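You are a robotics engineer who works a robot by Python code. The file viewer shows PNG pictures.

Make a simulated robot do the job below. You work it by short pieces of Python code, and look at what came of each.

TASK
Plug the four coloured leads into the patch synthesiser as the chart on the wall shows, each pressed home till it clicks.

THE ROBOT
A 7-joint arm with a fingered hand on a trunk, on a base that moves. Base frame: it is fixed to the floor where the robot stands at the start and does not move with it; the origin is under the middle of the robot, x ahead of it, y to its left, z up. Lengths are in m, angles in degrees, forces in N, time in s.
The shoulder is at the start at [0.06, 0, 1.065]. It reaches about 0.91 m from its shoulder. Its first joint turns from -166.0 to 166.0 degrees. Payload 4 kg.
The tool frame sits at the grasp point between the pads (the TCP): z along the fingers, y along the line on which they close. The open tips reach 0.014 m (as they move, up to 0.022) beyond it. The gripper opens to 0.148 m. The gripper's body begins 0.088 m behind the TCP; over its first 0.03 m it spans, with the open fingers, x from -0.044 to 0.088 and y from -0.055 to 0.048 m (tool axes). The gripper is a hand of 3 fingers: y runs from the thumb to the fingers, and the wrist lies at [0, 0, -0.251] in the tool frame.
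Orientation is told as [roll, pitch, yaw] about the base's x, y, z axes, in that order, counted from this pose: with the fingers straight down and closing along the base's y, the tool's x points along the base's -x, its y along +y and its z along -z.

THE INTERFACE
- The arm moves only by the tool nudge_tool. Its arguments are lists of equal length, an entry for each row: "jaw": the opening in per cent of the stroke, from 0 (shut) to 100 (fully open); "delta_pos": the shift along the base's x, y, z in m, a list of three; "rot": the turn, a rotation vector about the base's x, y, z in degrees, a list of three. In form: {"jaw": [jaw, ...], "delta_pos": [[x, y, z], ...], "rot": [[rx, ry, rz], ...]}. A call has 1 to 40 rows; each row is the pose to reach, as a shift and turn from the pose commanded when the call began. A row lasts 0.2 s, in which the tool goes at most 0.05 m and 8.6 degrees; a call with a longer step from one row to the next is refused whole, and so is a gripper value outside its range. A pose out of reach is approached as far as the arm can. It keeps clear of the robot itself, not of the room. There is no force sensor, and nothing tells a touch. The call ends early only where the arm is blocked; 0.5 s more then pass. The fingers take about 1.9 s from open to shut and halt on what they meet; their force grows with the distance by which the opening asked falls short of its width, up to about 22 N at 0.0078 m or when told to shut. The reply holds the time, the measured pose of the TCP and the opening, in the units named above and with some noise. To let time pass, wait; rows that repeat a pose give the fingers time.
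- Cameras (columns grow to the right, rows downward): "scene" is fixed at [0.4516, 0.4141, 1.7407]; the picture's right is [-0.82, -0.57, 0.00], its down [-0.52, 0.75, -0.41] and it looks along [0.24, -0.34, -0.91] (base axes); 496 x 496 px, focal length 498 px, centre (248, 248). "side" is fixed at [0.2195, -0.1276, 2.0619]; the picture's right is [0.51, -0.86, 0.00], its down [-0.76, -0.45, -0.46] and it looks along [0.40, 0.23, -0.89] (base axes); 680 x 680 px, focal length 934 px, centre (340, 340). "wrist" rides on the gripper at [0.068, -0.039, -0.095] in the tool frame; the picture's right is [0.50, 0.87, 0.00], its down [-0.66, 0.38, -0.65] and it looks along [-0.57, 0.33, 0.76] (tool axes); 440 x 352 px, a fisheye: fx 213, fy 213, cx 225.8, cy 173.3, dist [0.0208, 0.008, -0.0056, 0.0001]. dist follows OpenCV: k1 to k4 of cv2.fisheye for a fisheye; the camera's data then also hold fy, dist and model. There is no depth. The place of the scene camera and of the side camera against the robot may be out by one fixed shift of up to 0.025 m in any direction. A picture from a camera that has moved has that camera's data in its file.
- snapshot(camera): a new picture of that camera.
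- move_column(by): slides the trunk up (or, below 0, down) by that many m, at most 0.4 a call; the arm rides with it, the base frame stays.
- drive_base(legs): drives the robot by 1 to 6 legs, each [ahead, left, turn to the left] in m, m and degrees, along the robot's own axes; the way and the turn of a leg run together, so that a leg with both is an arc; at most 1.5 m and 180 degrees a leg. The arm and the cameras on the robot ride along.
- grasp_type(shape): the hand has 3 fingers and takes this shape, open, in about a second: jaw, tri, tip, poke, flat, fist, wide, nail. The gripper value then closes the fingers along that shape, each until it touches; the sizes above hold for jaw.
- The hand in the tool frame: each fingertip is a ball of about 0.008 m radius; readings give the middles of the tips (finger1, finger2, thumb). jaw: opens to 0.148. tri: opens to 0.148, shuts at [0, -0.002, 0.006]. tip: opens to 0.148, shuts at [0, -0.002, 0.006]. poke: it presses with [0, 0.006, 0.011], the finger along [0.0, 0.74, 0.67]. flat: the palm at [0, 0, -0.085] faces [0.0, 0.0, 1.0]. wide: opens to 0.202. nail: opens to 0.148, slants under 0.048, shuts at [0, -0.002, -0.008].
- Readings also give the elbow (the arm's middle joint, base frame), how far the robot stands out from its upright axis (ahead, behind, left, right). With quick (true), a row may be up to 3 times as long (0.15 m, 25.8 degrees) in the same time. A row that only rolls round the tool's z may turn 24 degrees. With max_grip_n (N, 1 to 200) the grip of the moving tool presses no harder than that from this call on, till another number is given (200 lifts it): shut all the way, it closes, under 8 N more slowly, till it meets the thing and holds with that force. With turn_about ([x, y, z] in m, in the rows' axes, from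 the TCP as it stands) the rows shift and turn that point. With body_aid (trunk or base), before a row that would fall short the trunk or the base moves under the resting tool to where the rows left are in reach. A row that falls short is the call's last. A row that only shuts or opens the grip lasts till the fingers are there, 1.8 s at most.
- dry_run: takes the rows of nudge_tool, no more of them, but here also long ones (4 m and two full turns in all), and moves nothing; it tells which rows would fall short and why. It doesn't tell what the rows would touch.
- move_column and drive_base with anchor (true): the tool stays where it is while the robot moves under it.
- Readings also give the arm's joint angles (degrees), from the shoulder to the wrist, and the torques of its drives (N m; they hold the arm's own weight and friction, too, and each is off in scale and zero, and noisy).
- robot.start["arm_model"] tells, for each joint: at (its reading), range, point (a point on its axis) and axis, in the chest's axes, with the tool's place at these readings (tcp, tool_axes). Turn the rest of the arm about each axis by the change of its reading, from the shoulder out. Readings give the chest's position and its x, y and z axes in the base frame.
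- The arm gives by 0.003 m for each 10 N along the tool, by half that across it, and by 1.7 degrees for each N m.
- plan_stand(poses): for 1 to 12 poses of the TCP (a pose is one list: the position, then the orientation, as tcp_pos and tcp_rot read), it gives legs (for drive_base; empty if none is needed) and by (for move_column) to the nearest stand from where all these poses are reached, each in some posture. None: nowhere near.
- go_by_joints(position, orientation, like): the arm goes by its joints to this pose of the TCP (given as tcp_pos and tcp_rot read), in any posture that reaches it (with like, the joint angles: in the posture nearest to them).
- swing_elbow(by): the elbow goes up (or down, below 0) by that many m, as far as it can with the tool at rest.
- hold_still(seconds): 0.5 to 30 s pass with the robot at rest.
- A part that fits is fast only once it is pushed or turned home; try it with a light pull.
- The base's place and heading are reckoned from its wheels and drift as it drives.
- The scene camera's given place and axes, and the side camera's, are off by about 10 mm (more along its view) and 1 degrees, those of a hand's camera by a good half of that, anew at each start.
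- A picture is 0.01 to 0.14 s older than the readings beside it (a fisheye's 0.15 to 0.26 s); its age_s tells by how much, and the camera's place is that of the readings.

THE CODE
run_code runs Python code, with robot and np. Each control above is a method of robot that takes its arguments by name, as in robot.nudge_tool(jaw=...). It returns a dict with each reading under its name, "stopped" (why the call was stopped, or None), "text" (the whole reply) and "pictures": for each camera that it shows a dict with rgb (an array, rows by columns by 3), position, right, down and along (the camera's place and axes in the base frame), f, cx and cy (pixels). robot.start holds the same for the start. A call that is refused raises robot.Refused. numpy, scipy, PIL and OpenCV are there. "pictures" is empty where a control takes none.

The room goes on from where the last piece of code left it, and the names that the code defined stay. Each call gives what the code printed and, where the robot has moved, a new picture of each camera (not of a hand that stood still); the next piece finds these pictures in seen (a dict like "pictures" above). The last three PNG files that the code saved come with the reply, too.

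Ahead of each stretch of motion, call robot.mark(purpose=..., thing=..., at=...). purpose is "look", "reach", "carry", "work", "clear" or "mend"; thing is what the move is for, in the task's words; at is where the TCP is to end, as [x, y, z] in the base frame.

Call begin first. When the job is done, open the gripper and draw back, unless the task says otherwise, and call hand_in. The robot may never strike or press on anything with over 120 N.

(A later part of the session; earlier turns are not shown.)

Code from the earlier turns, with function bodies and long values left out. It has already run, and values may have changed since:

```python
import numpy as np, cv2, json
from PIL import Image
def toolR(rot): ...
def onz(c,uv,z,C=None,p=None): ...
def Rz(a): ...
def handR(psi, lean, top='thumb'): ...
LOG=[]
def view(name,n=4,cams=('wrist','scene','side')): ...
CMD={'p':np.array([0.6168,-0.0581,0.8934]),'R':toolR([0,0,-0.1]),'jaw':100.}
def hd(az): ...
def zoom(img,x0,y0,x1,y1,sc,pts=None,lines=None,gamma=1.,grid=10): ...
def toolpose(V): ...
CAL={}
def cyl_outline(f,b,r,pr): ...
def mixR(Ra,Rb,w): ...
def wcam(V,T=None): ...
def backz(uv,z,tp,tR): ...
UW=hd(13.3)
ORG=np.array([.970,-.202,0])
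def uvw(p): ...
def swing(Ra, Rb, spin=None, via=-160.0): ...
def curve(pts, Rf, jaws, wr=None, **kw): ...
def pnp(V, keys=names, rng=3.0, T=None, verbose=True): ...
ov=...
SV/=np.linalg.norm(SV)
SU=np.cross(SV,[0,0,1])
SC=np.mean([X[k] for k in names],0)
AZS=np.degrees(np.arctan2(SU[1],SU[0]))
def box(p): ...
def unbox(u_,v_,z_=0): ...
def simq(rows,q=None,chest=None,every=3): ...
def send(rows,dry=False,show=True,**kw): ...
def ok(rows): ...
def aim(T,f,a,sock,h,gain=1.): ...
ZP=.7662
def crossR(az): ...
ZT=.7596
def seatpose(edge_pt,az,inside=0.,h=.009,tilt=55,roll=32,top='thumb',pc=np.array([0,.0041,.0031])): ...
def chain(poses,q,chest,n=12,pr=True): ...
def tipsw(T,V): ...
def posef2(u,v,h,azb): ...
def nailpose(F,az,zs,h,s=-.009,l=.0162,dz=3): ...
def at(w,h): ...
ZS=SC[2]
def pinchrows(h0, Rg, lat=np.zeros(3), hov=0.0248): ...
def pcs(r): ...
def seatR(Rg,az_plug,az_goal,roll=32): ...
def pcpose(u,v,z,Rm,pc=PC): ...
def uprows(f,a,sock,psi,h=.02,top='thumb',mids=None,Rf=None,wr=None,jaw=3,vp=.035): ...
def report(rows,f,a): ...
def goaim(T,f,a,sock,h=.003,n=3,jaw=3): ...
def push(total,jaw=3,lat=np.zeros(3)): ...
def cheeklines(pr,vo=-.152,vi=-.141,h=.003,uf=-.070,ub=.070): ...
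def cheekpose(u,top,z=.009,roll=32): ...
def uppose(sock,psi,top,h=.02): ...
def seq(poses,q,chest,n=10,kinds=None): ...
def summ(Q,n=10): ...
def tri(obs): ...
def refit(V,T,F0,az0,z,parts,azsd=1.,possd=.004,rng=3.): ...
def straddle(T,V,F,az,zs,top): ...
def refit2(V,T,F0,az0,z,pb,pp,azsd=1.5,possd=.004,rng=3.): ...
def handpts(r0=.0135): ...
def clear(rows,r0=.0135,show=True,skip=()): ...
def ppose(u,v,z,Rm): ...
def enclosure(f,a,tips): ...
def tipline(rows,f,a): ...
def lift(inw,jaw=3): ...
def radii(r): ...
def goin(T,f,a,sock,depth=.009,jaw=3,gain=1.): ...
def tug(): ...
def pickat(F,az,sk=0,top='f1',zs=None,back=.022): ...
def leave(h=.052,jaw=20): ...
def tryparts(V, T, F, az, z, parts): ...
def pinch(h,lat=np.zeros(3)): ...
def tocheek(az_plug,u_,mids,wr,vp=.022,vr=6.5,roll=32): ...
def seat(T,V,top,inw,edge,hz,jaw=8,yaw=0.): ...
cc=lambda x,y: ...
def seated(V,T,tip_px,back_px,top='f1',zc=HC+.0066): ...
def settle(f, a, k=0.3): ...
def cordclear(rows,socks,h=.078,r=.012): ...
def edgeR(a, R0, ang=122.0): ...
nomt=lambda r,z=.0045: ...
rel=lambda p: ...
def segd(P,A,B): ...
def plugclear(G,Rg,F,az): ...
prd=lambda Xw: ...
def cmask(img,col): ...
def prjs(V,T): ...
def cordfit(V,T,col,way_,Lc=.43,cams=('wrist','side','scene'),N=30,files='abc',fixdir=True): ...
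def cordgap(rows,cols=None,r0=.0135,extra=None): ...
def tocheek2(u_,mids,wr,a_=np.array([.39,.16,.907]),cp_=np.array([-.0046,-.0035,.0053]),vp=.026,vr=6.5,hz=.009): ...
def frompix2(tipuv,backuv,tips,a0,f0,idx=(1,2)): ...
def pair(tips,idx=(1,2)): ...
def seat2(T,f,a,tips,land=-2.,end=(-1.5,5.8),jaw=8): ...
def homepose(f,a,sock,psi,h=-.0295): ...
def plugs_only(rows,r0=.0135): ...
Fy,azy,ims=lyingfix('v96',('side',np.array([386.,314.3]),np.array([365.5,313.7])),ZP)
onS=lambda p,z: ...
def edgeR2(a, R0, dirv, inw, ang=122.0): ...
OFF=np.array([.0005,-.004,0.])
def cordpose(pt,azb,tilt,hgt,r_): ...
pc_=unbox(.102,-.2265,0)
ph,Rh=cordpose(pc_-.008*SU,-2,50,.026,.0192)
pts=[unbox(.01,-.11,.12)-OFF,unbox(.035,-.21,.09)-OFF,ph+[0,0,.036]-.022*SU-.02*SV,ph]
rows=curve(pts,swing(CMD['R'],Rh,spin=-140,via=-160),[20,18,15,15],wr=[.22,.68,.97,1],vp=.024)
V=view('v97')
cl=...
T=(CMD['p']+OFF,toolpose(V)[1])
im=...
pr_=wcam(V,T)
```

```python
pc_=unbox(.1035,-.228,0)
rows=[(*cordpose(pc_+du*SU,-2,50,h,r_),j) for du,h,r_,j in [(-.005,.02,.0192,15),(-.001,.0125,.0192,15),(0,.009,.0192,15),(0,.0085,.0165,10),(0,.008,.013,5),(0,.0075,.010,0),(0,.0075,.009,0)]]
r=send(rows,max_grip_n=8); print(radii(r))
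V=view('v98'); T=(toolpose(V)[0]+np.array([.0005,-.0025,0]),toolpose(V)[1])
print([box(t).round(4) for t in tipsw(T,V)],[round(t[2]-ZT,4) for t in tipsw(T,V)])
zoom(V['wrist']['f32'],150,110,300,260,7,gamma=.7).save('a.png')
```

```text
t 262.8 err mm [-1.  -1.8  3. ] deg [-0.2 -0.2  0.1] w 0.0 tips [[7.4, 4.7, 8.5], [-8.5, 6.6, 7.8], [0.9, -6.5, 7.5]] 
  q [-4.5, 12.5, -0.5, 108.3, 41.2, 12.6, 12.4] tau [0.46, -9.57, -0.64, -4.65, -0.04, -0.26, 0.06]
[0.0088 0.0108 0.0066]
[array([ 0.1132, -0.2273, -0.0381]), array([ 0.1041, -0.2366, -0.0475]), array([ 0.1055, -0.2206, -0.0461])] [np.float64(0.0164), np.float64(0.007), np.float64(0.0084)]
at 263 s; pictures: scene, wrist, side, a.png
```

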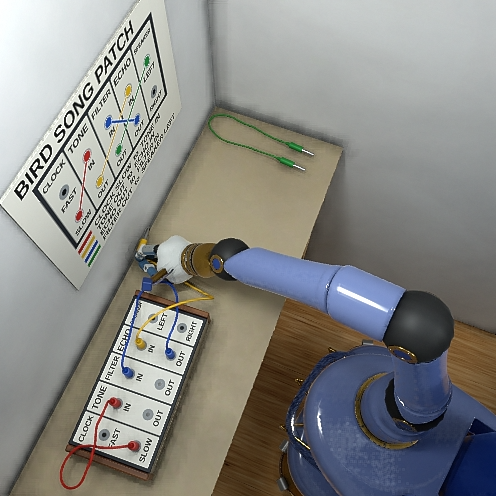

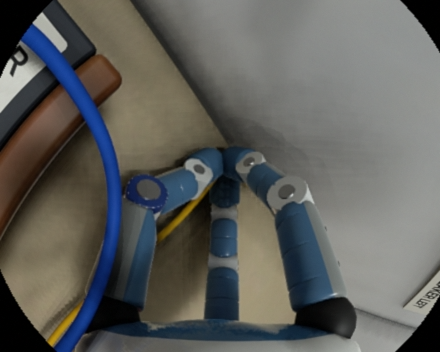

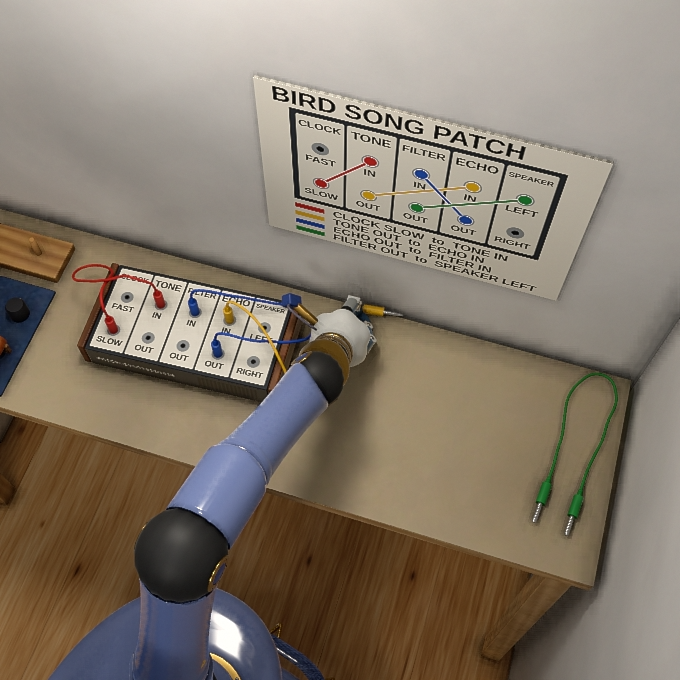

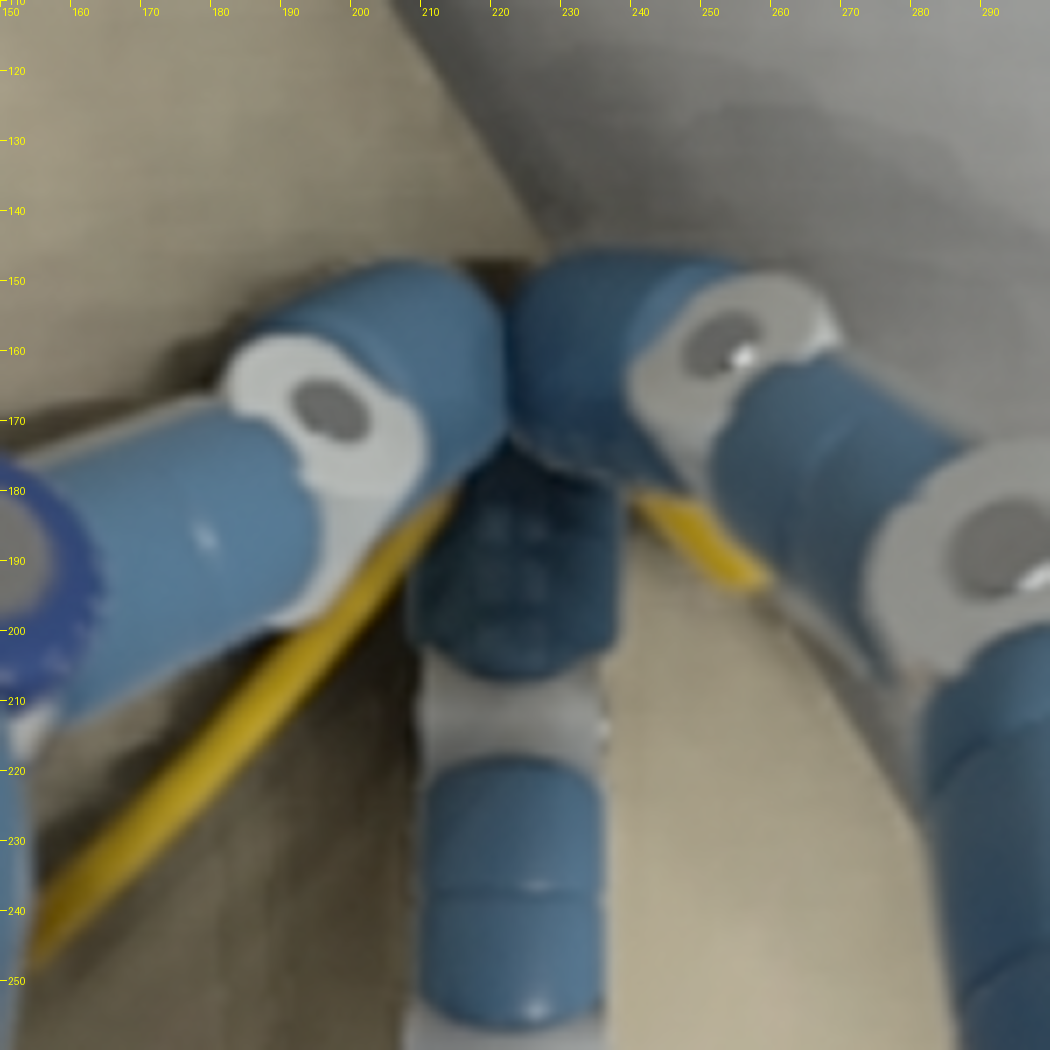

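```python
p0_=CMD['p'].copy(); R_=CMD['R']; dpull=hd(AZS+195)
r=send([(p0_+s*dpull+[0,0,z],R_,0) for s,z in((.003,.0015),(.011,.002),(.02,.002),(.025,.002))]); print(radii(r))
V=view('v99'); T=(toolpose(V)[0]+np.array([.0005,-.0025,0]),toolpose(V)[1])
zoom(V['wrist']['f32'],150,90,300,240,7,gamma=.7).save('a.png')
zoom(V['side']['f32'],300,270,420,370,8).save('b.png')
```

```text
t 264.4 err mm [-0.5 -1.1  0.4] deg [-0.2 -0.  -0.1] w 0.0 tips [[3.6, 2.6, 5.8], [-6.9, 6.1, 8.0], [0.9, -6.5, 7.5]] 
  q [0.0, 9.1, 2.5, 112.8, 46.1, 12.7, 6.1] tau [0.39, -11.03, 0.28, -6.3, 0.2, -0.41, 0.06]
[0.0044 0.0092 0.0066]
at 265 s; pictures: scene, wrist, side, a.png, b.png
```

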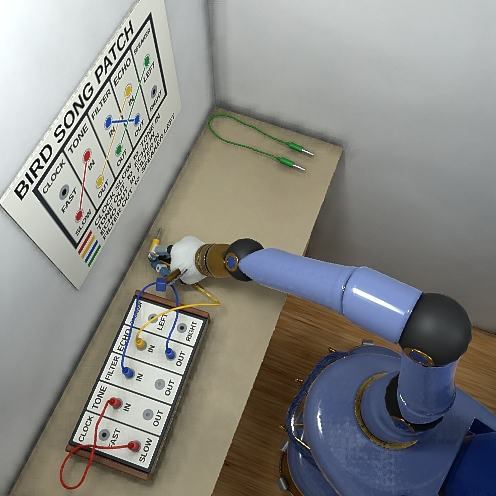

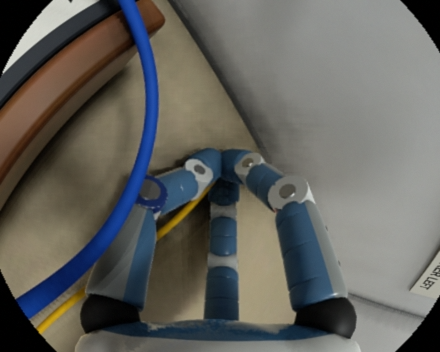

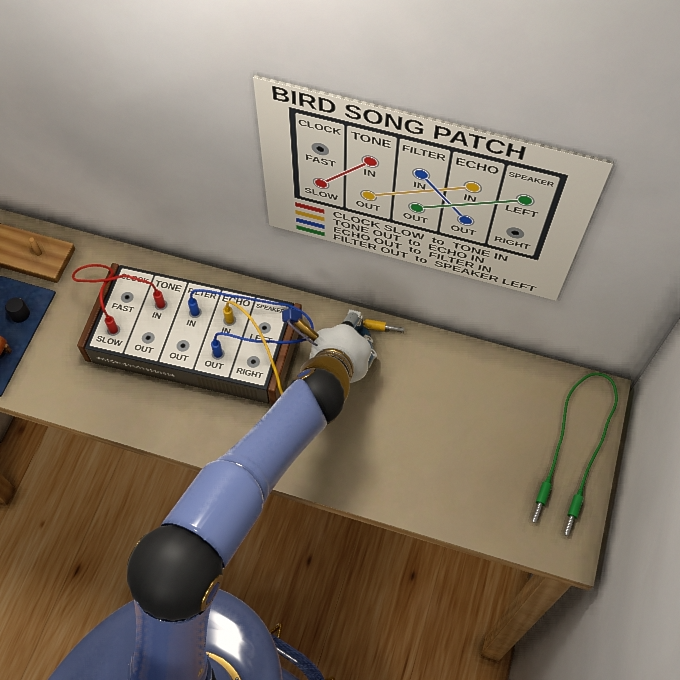

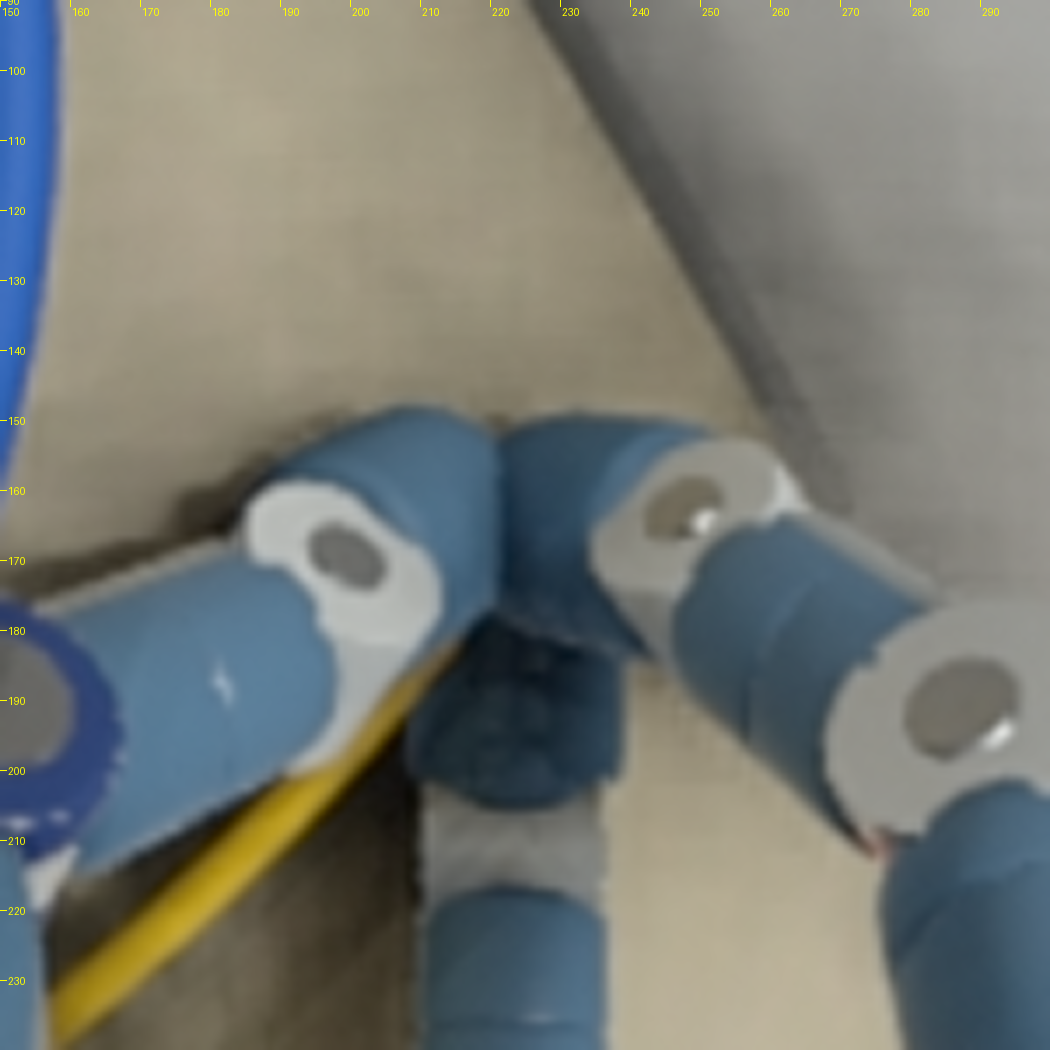

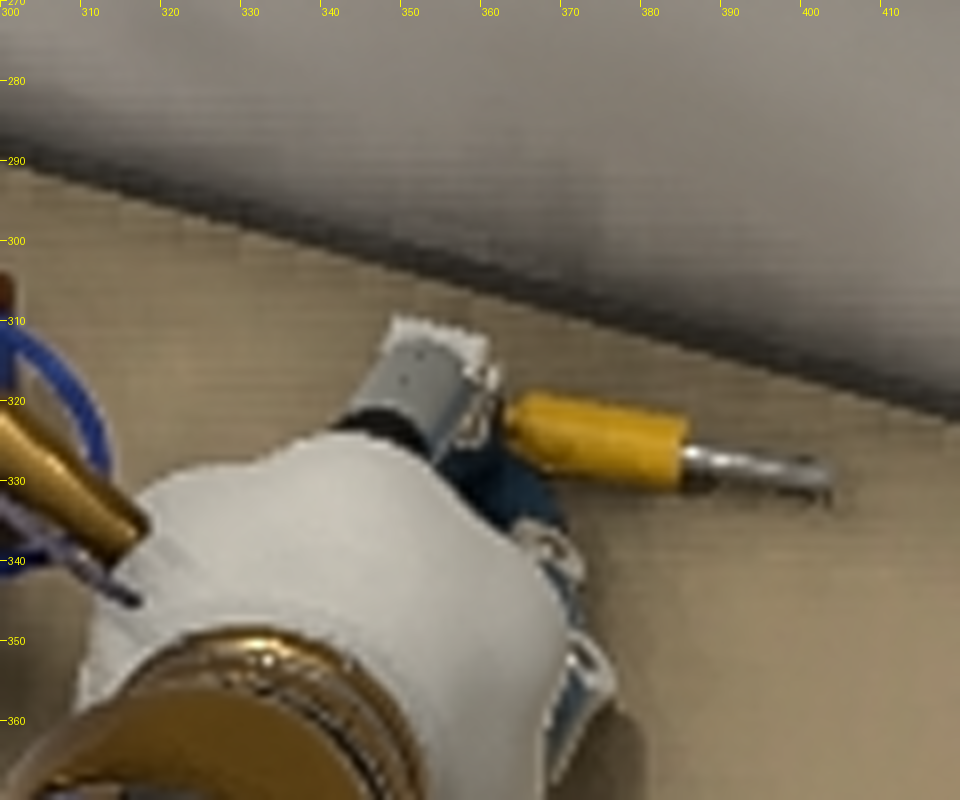

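```python
p0_=CMD['p'].copy(); R_=CMD['R']
rows=[(p0_+s*dpull+[0,0,z],Rz(t)@R_,0) for s,z,t in((.004,.004,1),(.013,.01,5),(.026,.015,11),(.04,.017,17),(.051,.017,22),(.056,.017,24))]
clear(rows,.0085); print(ok(rows))
r=send(rows); print(radii(r))
V=view('v100'); T=(toolpose(V)[0]+np.array([.0005,-.0025,0]),toolpose(V)[1])
zoom(V['wrist']['f32'],150,90,300,240,7,gamma=.7).save('a.png')
A=zoom(V['side']['f32'],300,290,420,390,6); B=zoom(V['scene']['f32'],130,210,230,310,6)
im=Image.new('RGB',(A.width+B.width,600)); im.paste(A,(0,0)); im.paste(B,(A.width,0)); im.save('c.png')
```

```text
1:table/th1 6 | 2:table/th1 12 | 3:table/th1 17 | 4:table/th1 19 | 5:table/th1 19 | 6:table/th1 19
every row is in reach
True
t 266.2 err mm [-0.3 -1.7 -0.2] deg [ 0.2 -0.1 -0. ] w 0.0 tips [[3.6, 2.6, 5.8], [-6.9, 6.1, 8.0], [0.9, -6.5, 7.5]] 
  q [16.7, 7.7, 3.8, 111.4, 60.9, 43.3, -32.0] tau [-0.3, -10.64, 0.23, -6.2, 0.5, 0.03, 0.08]
[0.0044 0.0092 0.0066]
at 266 s; pictures: scene, wrist, side, a.png, c.png
```

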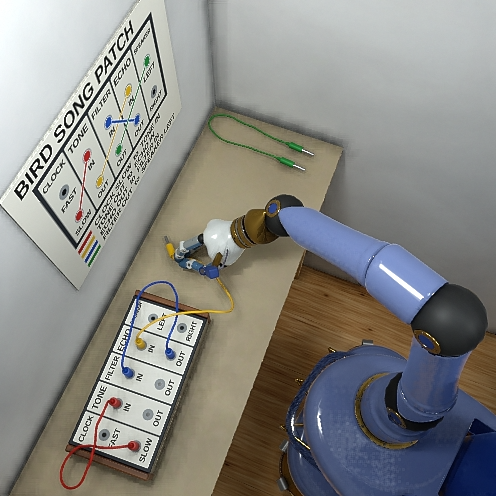

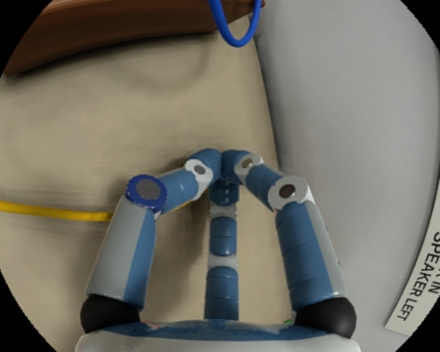

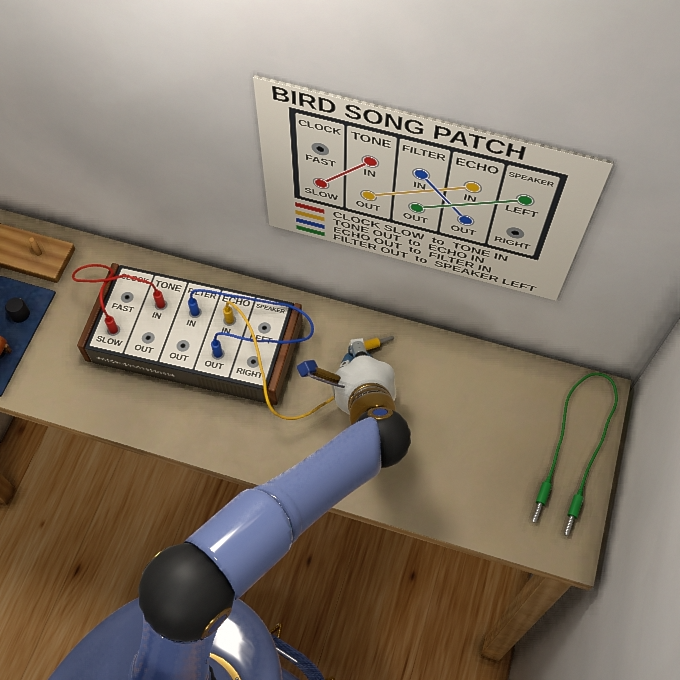

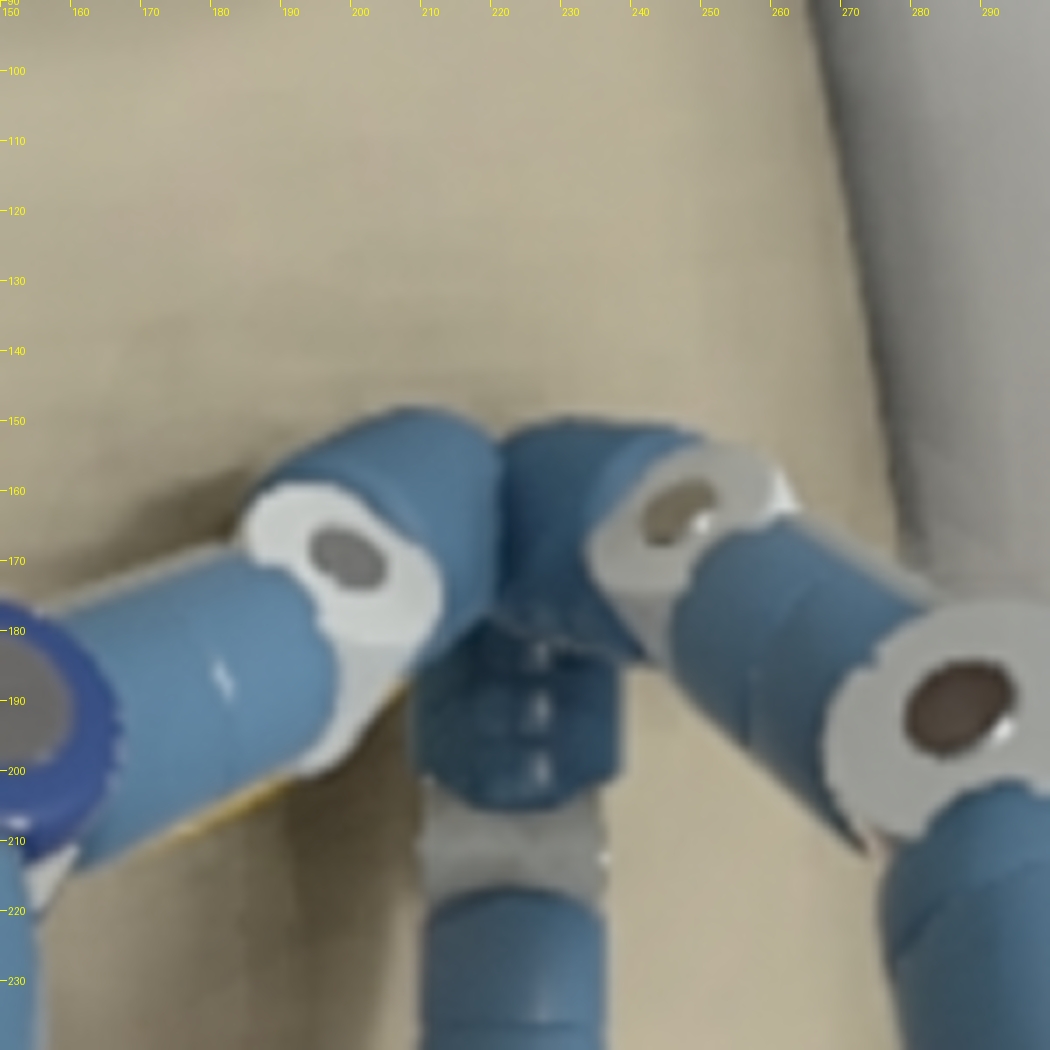

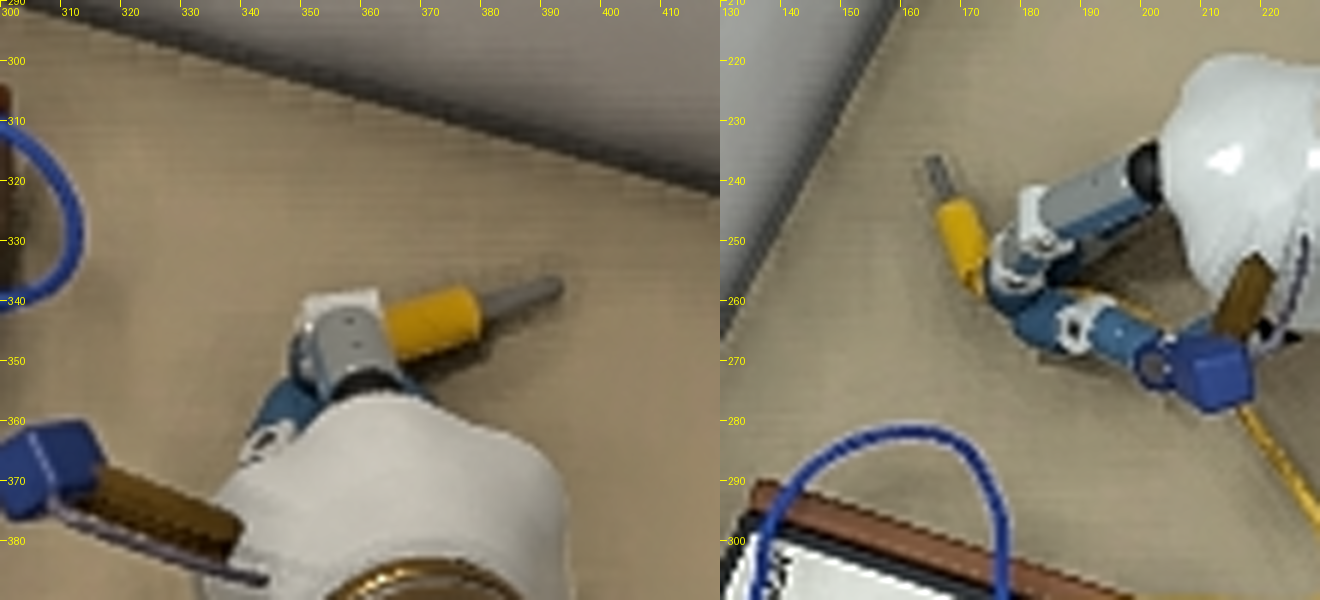

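```python
p0_=CMD['p'].copy(); R_=CMD['R']
rows=[(p0_-s*SV+du*SU+[0,0,z],Rz(t)@R_,0) for s,du,z,t in((.001,0,0,3),(.004,.001,-.001,10),(.008,.002,-.003,17.5),(.012,.003,-.007,25),(.015,.004,-.012,31.5),(.016,.004,-.0155,35))]
rows+=[(rows[-1][0]+[0,0,.001],rows[-1][1],8),(rows[-1][0]+[0,0,.003],rows[-1][1],20)]
clear(rows,.0085); simq(rows); print(ok(rows))
r=send(rows); print(radii(r))
V=view('v101'); T=(toolpose(V)[0]+np.array([.0005,-.0025,0]),toolpose(V)[1])
zoom(V['wrist']['f32'],150,90,300,240,7,gamma=.7).save('a.png')
A=zoom(V['side']['f32'],300,290,420,390,6); B=zoom(V['scene']['f32'],130,210,230,310,6)
im=Image.new('RGB',(A.width+B.width,600)); im.paste(A,(0,0)); im.paste(B,(A.width,0)); im.save('c.png')
```

```text
1:table/th1 19 | 2:table/th1 18 | 3:table/th1 16 | 4:table/th1 12 | 5:table/th1 7 | 6:table/th1 3 | 7:table/th1 4 | 8:table/th1 6
1 [ 17.   9.   4. 110.  60.  46. -34.] 0.0
4 [ 22.  22.   4.  93.  53.  68. -44.] 0.0
7 [ 23.  28.   5.  84.  49.  76. -48.] 0.0
8 [ 23.  28.   5.  84.  49.  77. -48.] 0.0
every row is in reach
True
t 268.2 err mm [-0.1 -0.7  1.4] deg [ 0.  -0.2  0.1] w 0.0339 tips [[18.0, 10.8, 6.6], [-20.1, 11.9, 4.3], [0.3, -24.2, 5.2]] 
  q [19.9, 28.1, 1.0, 84.1, 51.2, 77.7, -49.1] tau [0.34, -14.6, 0.34, -5.84, 0.37, 0.32, 0.07]
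[0.021  0.0234 0.0242]
at 268 s; pictures: scene, wrist, side, a.png, c.png
```

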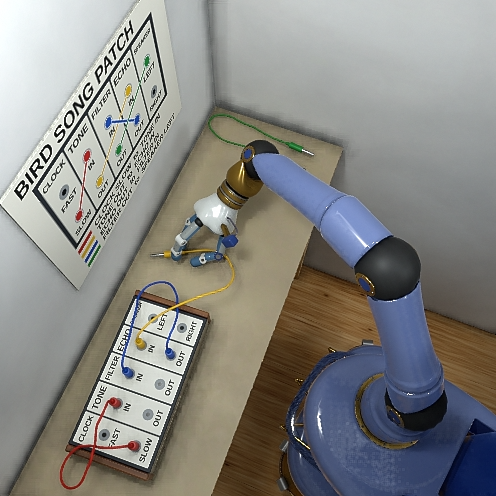

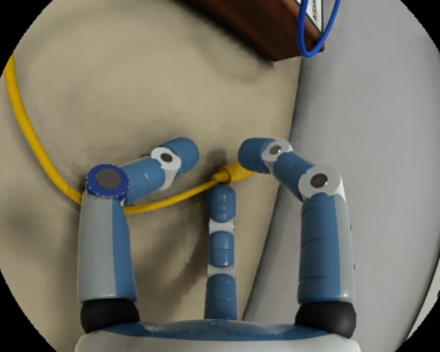

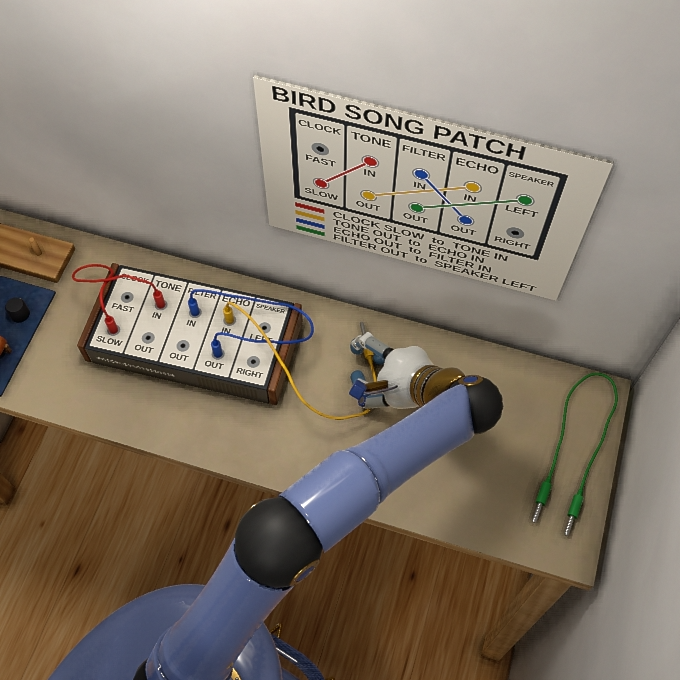

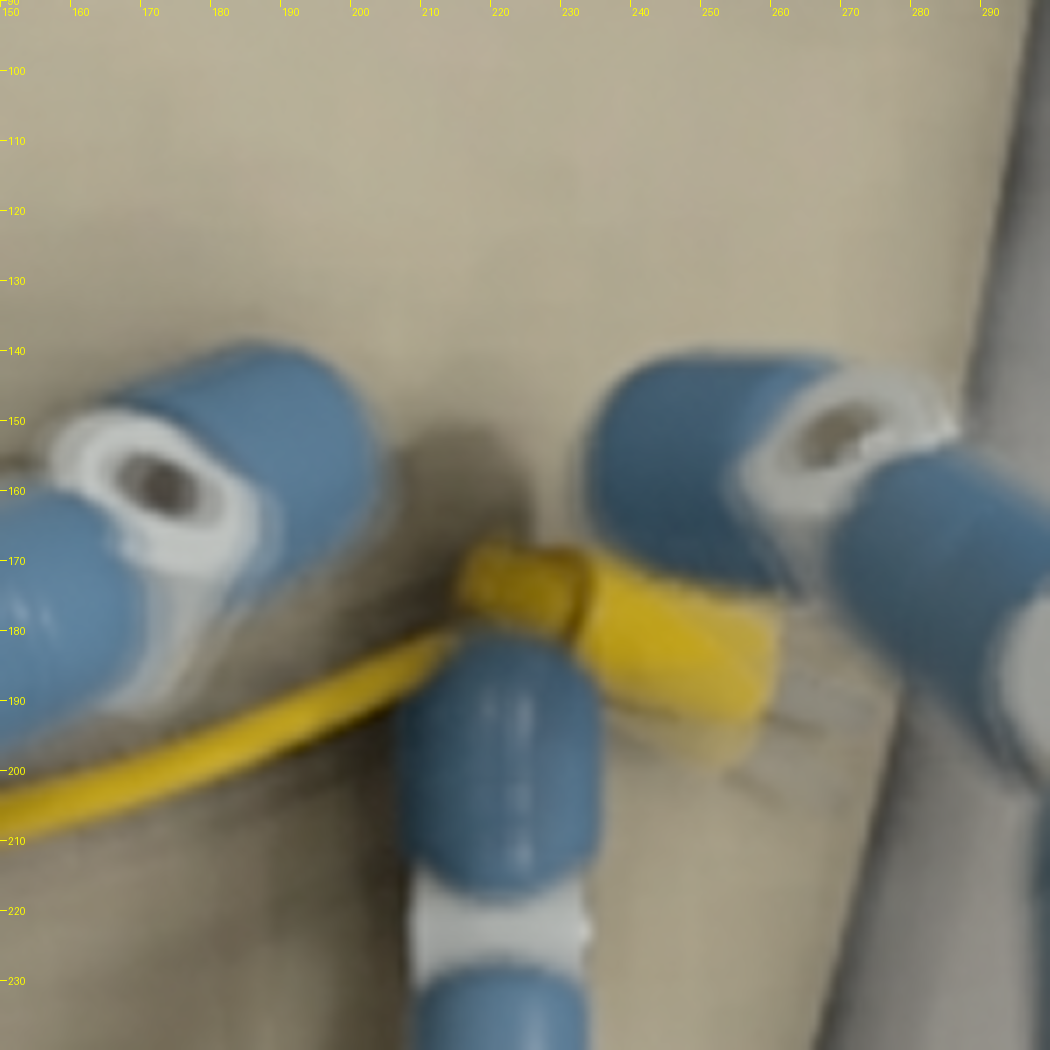

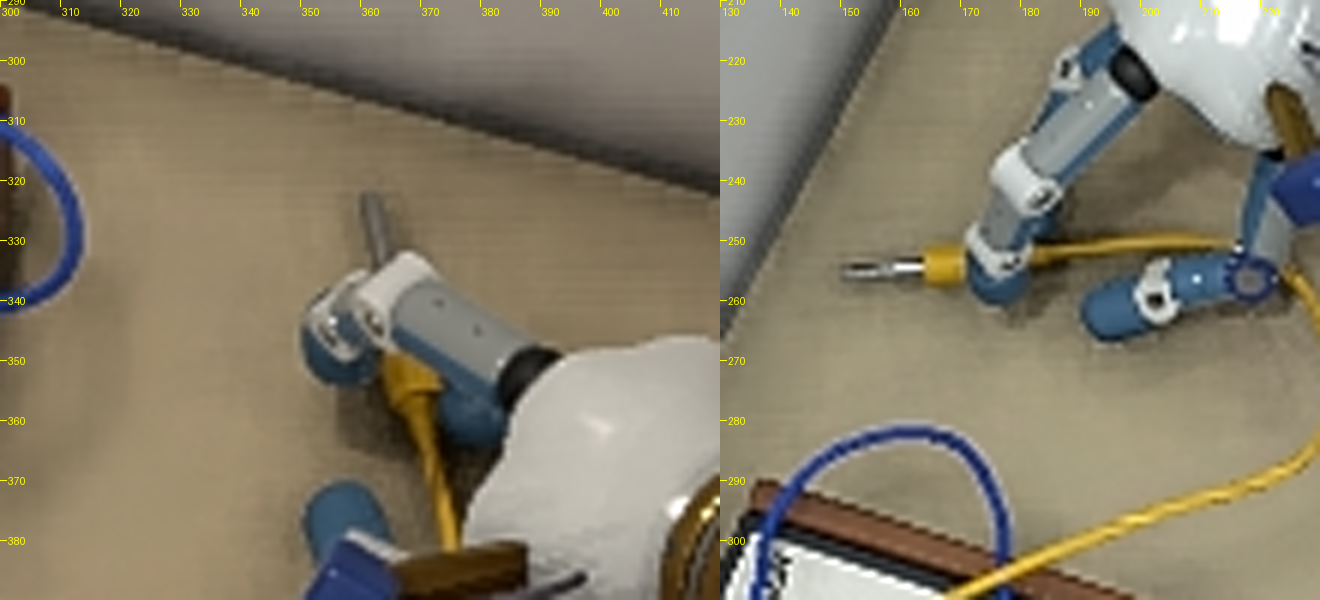

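```python
V=view('v102'); T=(CMD['p']+OFF+[0,0,.0005],toolpose(V)[1]); print(T[0]-toolpose(V)[0])
tipw=tri([('side',(361.6,322.3)),('scene',(150,255.2))]) if False else None
t1=onz('side',np.array([361.6,322.3]),ZP,CAL['C']); t2=onz('scene',np.array([150,255.2]),ZP,CAL['C'])
b1=onz('side',np.array([368.6,354.]),ZP,CAL['C']); f2p=onz('scene',np.array([164,254.2]),ZP,CAL['C'])
print(box(t1),box(t2),box(b1),box(f2p))
tp_=(t1+t2)/2; az=np.degrees(np.arctan2(*(tp_-b1)[[1,0]])); F=tp_-.029*hd(az); print(box(F),az-AZS)
pr_=wcam(V,T)
zoom(V['wrist']['f32'],180,130,310,220,9,gamma=.7,lines=[cyl_outline(F,F-.032*hd(az),.0066,pr_),cyl_outline(F+.0295*hd(az),F,.0031,pr_)]).save('a.png')
straddle(T,V,F,az,ZT,'f1')
```

```text
[-0.0007 -0.0027 -0.0003]
[ 0.0991 -0.2414 -0.0479] [ 0.1003 -0.2423 -0.0479] [ 0.0481 -0.2644 -0.0479] [ 0.0735 -0.2537 -0.0479]
[ 0.0731 -0.2535 -0.0479] 23.650899472552425
pinch middle: along -0.0497 left 0.0060 height 0.0098 tips [(np.float64(-0.0307), np.float64(0.0177), np.float64(0.0337)), (np.float64(-0.0385), np.float64(-0.0115), np.float64(0.0103)), (np.float64(-0.0609), np.float64(0.0234), np.float64(0.0093))]
at 268 s; pictures: a.png
```

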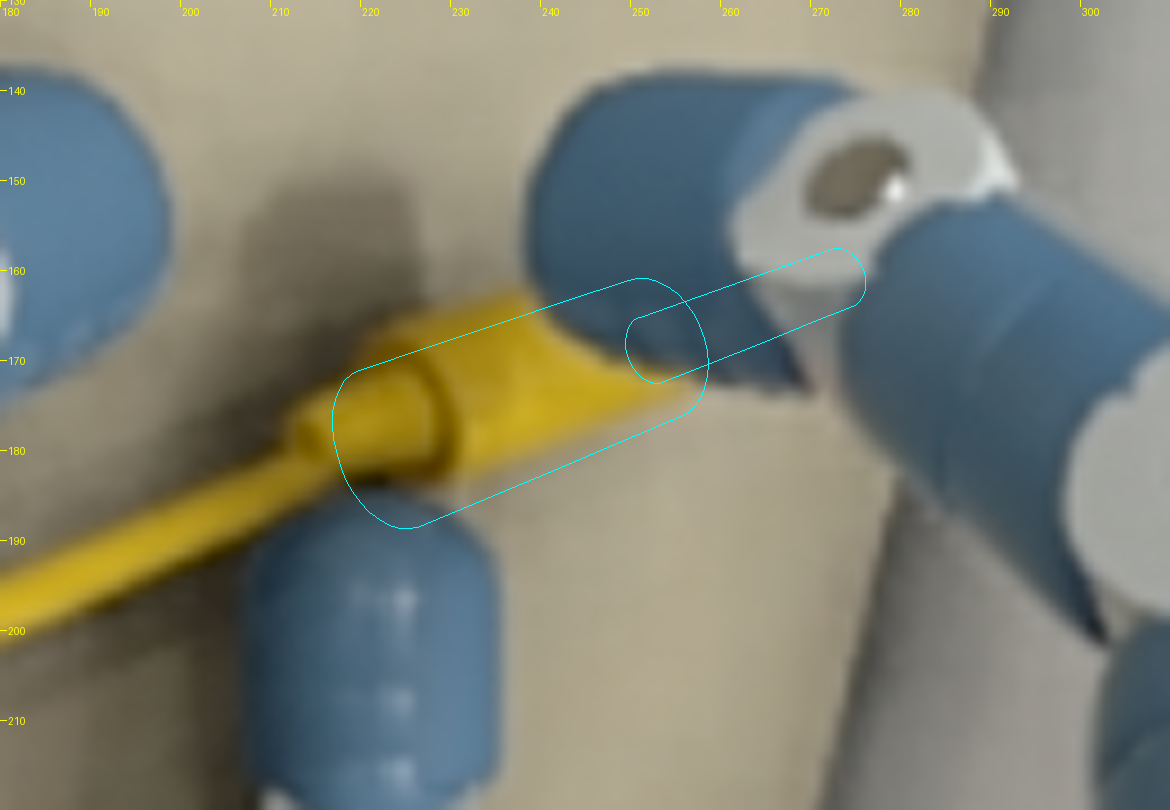

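```python
F=F+.0015*hd(az+90)+.001*hd(az)
G,Rg=pickat(F,az,4); hov=G-OFF+[0,0,.006]
p0_=CMD['p'].copy(); R0=CMD['R']
pm=np.array([-.0099,-.0057,.006]); m0=p0_+R0@pm; m1=hov+Rg@pm
rows=[]
for w,wa,wl,wz in((.12,.03,.4,.6),(.36,.2,.8,1),(.6,.48,1,1),(.82,.78,1,1),(.96,.96,1,1),(1,1,1,1)):
    Rm=mixR(R0,Rg,w); d=m1-m0; m=m0+wa*(d@hd(az))*hd(az)+wl*(d@hd(az+90))*hd(az+90)+[0,0,wz*d[2]]
    rows.append((m-Rm@pm,Rm,20))
for p,Rm,_ in rows: straddle((p+OFF,Rm),V,F,az,ZT,'f1')
clear(rows,.0229); print(ok(rows))
robot.mark(purpose='reach',thing='yellow lead',at=[float(v) for v in G-OFF])
r=send(rows)
V=view('v103'); T=(CMD['p']+OFF,toolpose(V)[1]); print(T[0]-toolpose(V)[0])
ov(V,(F-T[0])@T[1],hd(az)@T[1],box=(150,70,310,230),sc=7).save('a.png')
```

```text
pinch middle: along -0.0500 left 0.0026 height 0.0130 tips [(np.float64(-0.0304), np.float64(0.013), np.float64(0.0371)), (np.float64(-0.0399), np.float64(-0.0155), np.float64(0.0135)), (np.float64(-0.0601), np.float64(0.0207), np.float64(0.0125))]
pinch middle: along -0.0456 left 0.0008 height 0.0155 tips [(np.float64(-0.0254), np.float64(0.0086), np.float64(0.04)), (np.float64(-0.0378), np.float64(-0.0184), np.float64(0.016)), (np.float64(-0.0534), np.float64(0.02), np.float64(0.0149))]
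pinch middle: along -0.0383 left -0.0001 height 0.0154 tips [(np.float64(-0.0178), np.float64(0.0051), np.float64(0.0404)), (np.float64(-0.0329), np.float64(-0.0201), np.float64(0.016)), (np.float64(-0.0437), np.float64(0.02), np.float64(0.0149))]
pinch middle: along -0.0305 left 0.0001 height 0.0154 tips [(np.float64(-0.01), np.float64(0.0028), np.float64(0.0408)), (np.float64(-0.0274), np.float64(-0.0204), np.float64(0.0159)), (np.float64(-0.0336), np.float64(0.0206), np.float64(0.0149))]
pinch middle: along -0.0258 left 0.0002 height 0.0154 tips [(np.float64(-0.0055), np.float64(0.0013), np.float64(0.041)), (np.float64(-0.0242), np.float64(-0.0205), np.float64(0.0158)), (np.float64(-0.0274), np.float64(0.0208), np.float64(0.015))]
pinch middle: along -0.0248 left 0.0002 height 0.0154 tips [(np.float64(-0.0045), np.float64(0.0009), np.float64(0.0411)), (np.float64(-0.0236), np.float64(-0.0205), np.float64(0.0158)), (np.float64(-0.026), np.float64(0.0209), np.float64(0.015))]
1:table/th1 5 | 2:table/th1 7 | 3:table/th1 7 | 4:table/th1 6 | 5:table/th1 6 | 6:table/th1 6
every row is in reach
True
t 269.9 err mm [-1.5 -2.   0.5] deg [ 0.1 -0.1  0.1] w 0.0286 tips [[19.2, 10.7, 6.4], [-20.0, 11.3, 6.1], [0.5, -22.4, 5.6]] 
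  q [16.8, 15.6, 1.5, 105.2, 67.9, 49.8, -43.1] tau [-0.09, -12.57, 0.22, -6.13, 0.58, 0.12, 0.08]
[ 0.0016 -0.0017 -0.0003]
at 270 s; pictures: scene, wrist, side, a.png
```

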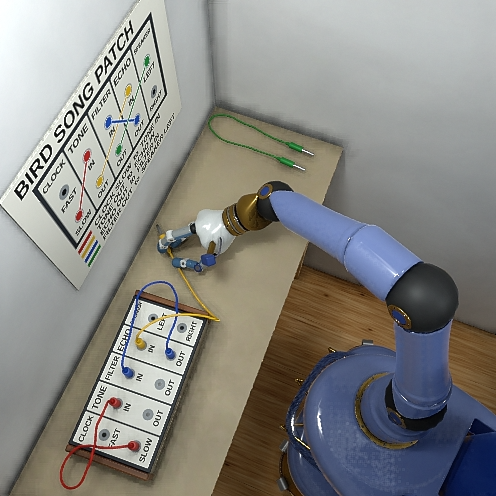

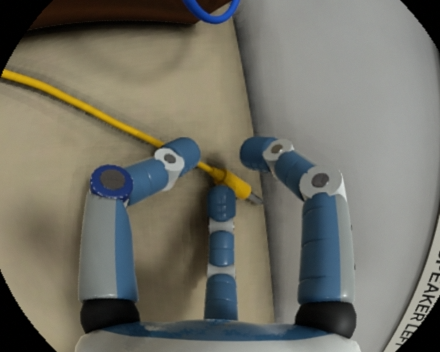

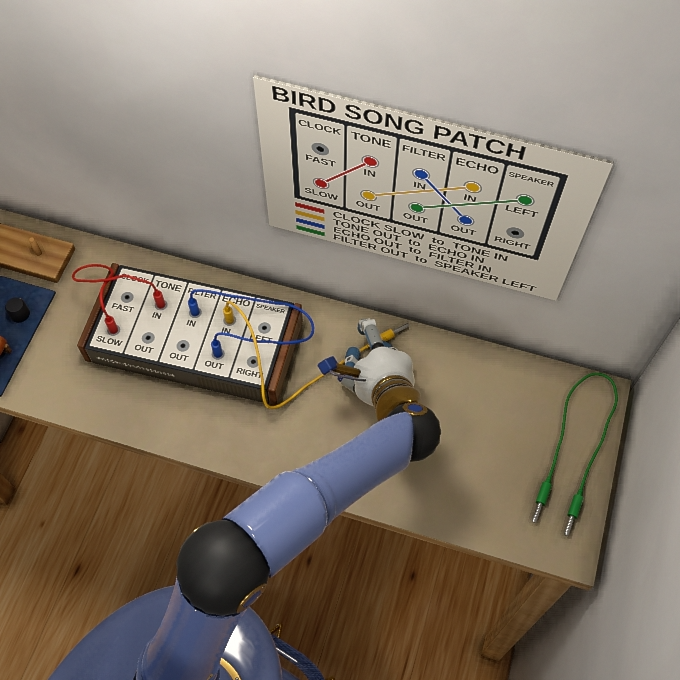

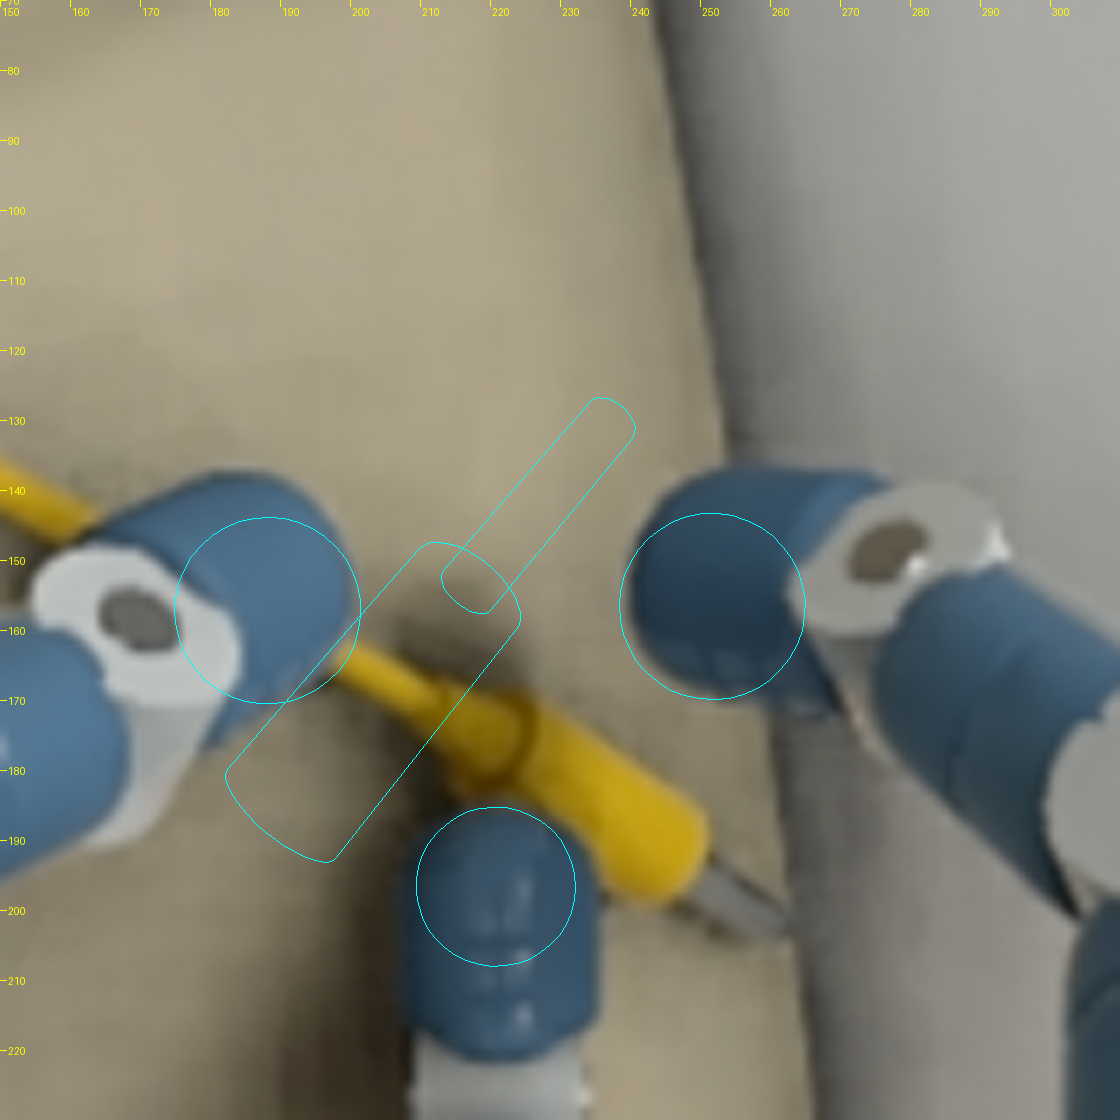

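```python
V=view('v104'); T=(CMD['p']+OFF,toolpose(V)[1])
A=zoom(V['side']['f32'],340,300,420,370,9); B=zoom(V['scene']['f32'],130,205,210,275,9)
im=Image.new('RGB',(A.width+B.width,A.height)); im.paste(A,(0,0)); im.paste(B,(A.width,0)); im.save('c.png')
F0=backz(np.array([245.,192.]),ZP,*T); B0=backz(np.array([219.,175.5]),ZP,*T); az0=np.degrees(np.arctan2(*(F0-B0)[[1,0]])); print(box(F0),az0-AZS)
F,az,im=refit2(V,T,F0,az0,ZP,[('side','Rb',1,-.008,-.002,3),('side','Rb',-1,-.029,-.003,8),('front',[-45,-30,-15,0,15,30,45])],[('side','Rp',1,.010,.024,4),('side','Rp',-1,.010,.024,4)],azsd=5); im.save('b.png')
print(box(F),az-AZS,'tip',uvw(F+.0295*hd(az)))
for e in LOG:
    if e.get('time_s')==191.2: Rm=toolR(e['tcp_rot']); z_=box(SC+Rm[:,2]); print('b2 pick az',np.degrees(np.arctan2(z_[1],z_[0])),box(np.array(e['tcp_pos'])))
def room(p,Rm,r0):
    P,lab=handpts(r0); W=p+P[:,:3]@Rm.T; d=-(W-ORG)@UW-P[:,3]+.008
    B=np.c_[(W-SC)@SU,(W-SC)@SV,W[:,2]-ZS]; q=np.maximum(np.array([-.068,-.15,-.06])-B,B-np.array([.078,.14,.002])); e=np.linalg.norm(np.maximum(q,0),axis=1)-P[:,3]
    return 'wall %s %.0f synth %s %.0f'%(lab[d.argmin()],d.min()*1e3,lab[e.argmin()],e.min()*1e3)
for sk in(0,8,15,20): G,Rg=pickat(F,az,sk); print(sk,room(G,Rg,.0229))
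```

```text
[ 0.095  -0.2917 -0.0479] -45.519284842176276
refit -0.0008 0.0 dz 0.0002 daz -0.4 cost 5.0
[ 0.0945 -0.2912 -0.0477] -45.95211409590771 tip [-0.0075  0.3415  0.7664]
b2 pick az -39.93039702122526 [ 0.0987 -0.279  -0.0372]
0 wall cam 23 synth body 17
8 wall f11 30 synth body 27
15 wall f11 30 synth body 34
20 wall f11 29 synth body 41
at 270 s; pictures: c.png, b.png
```

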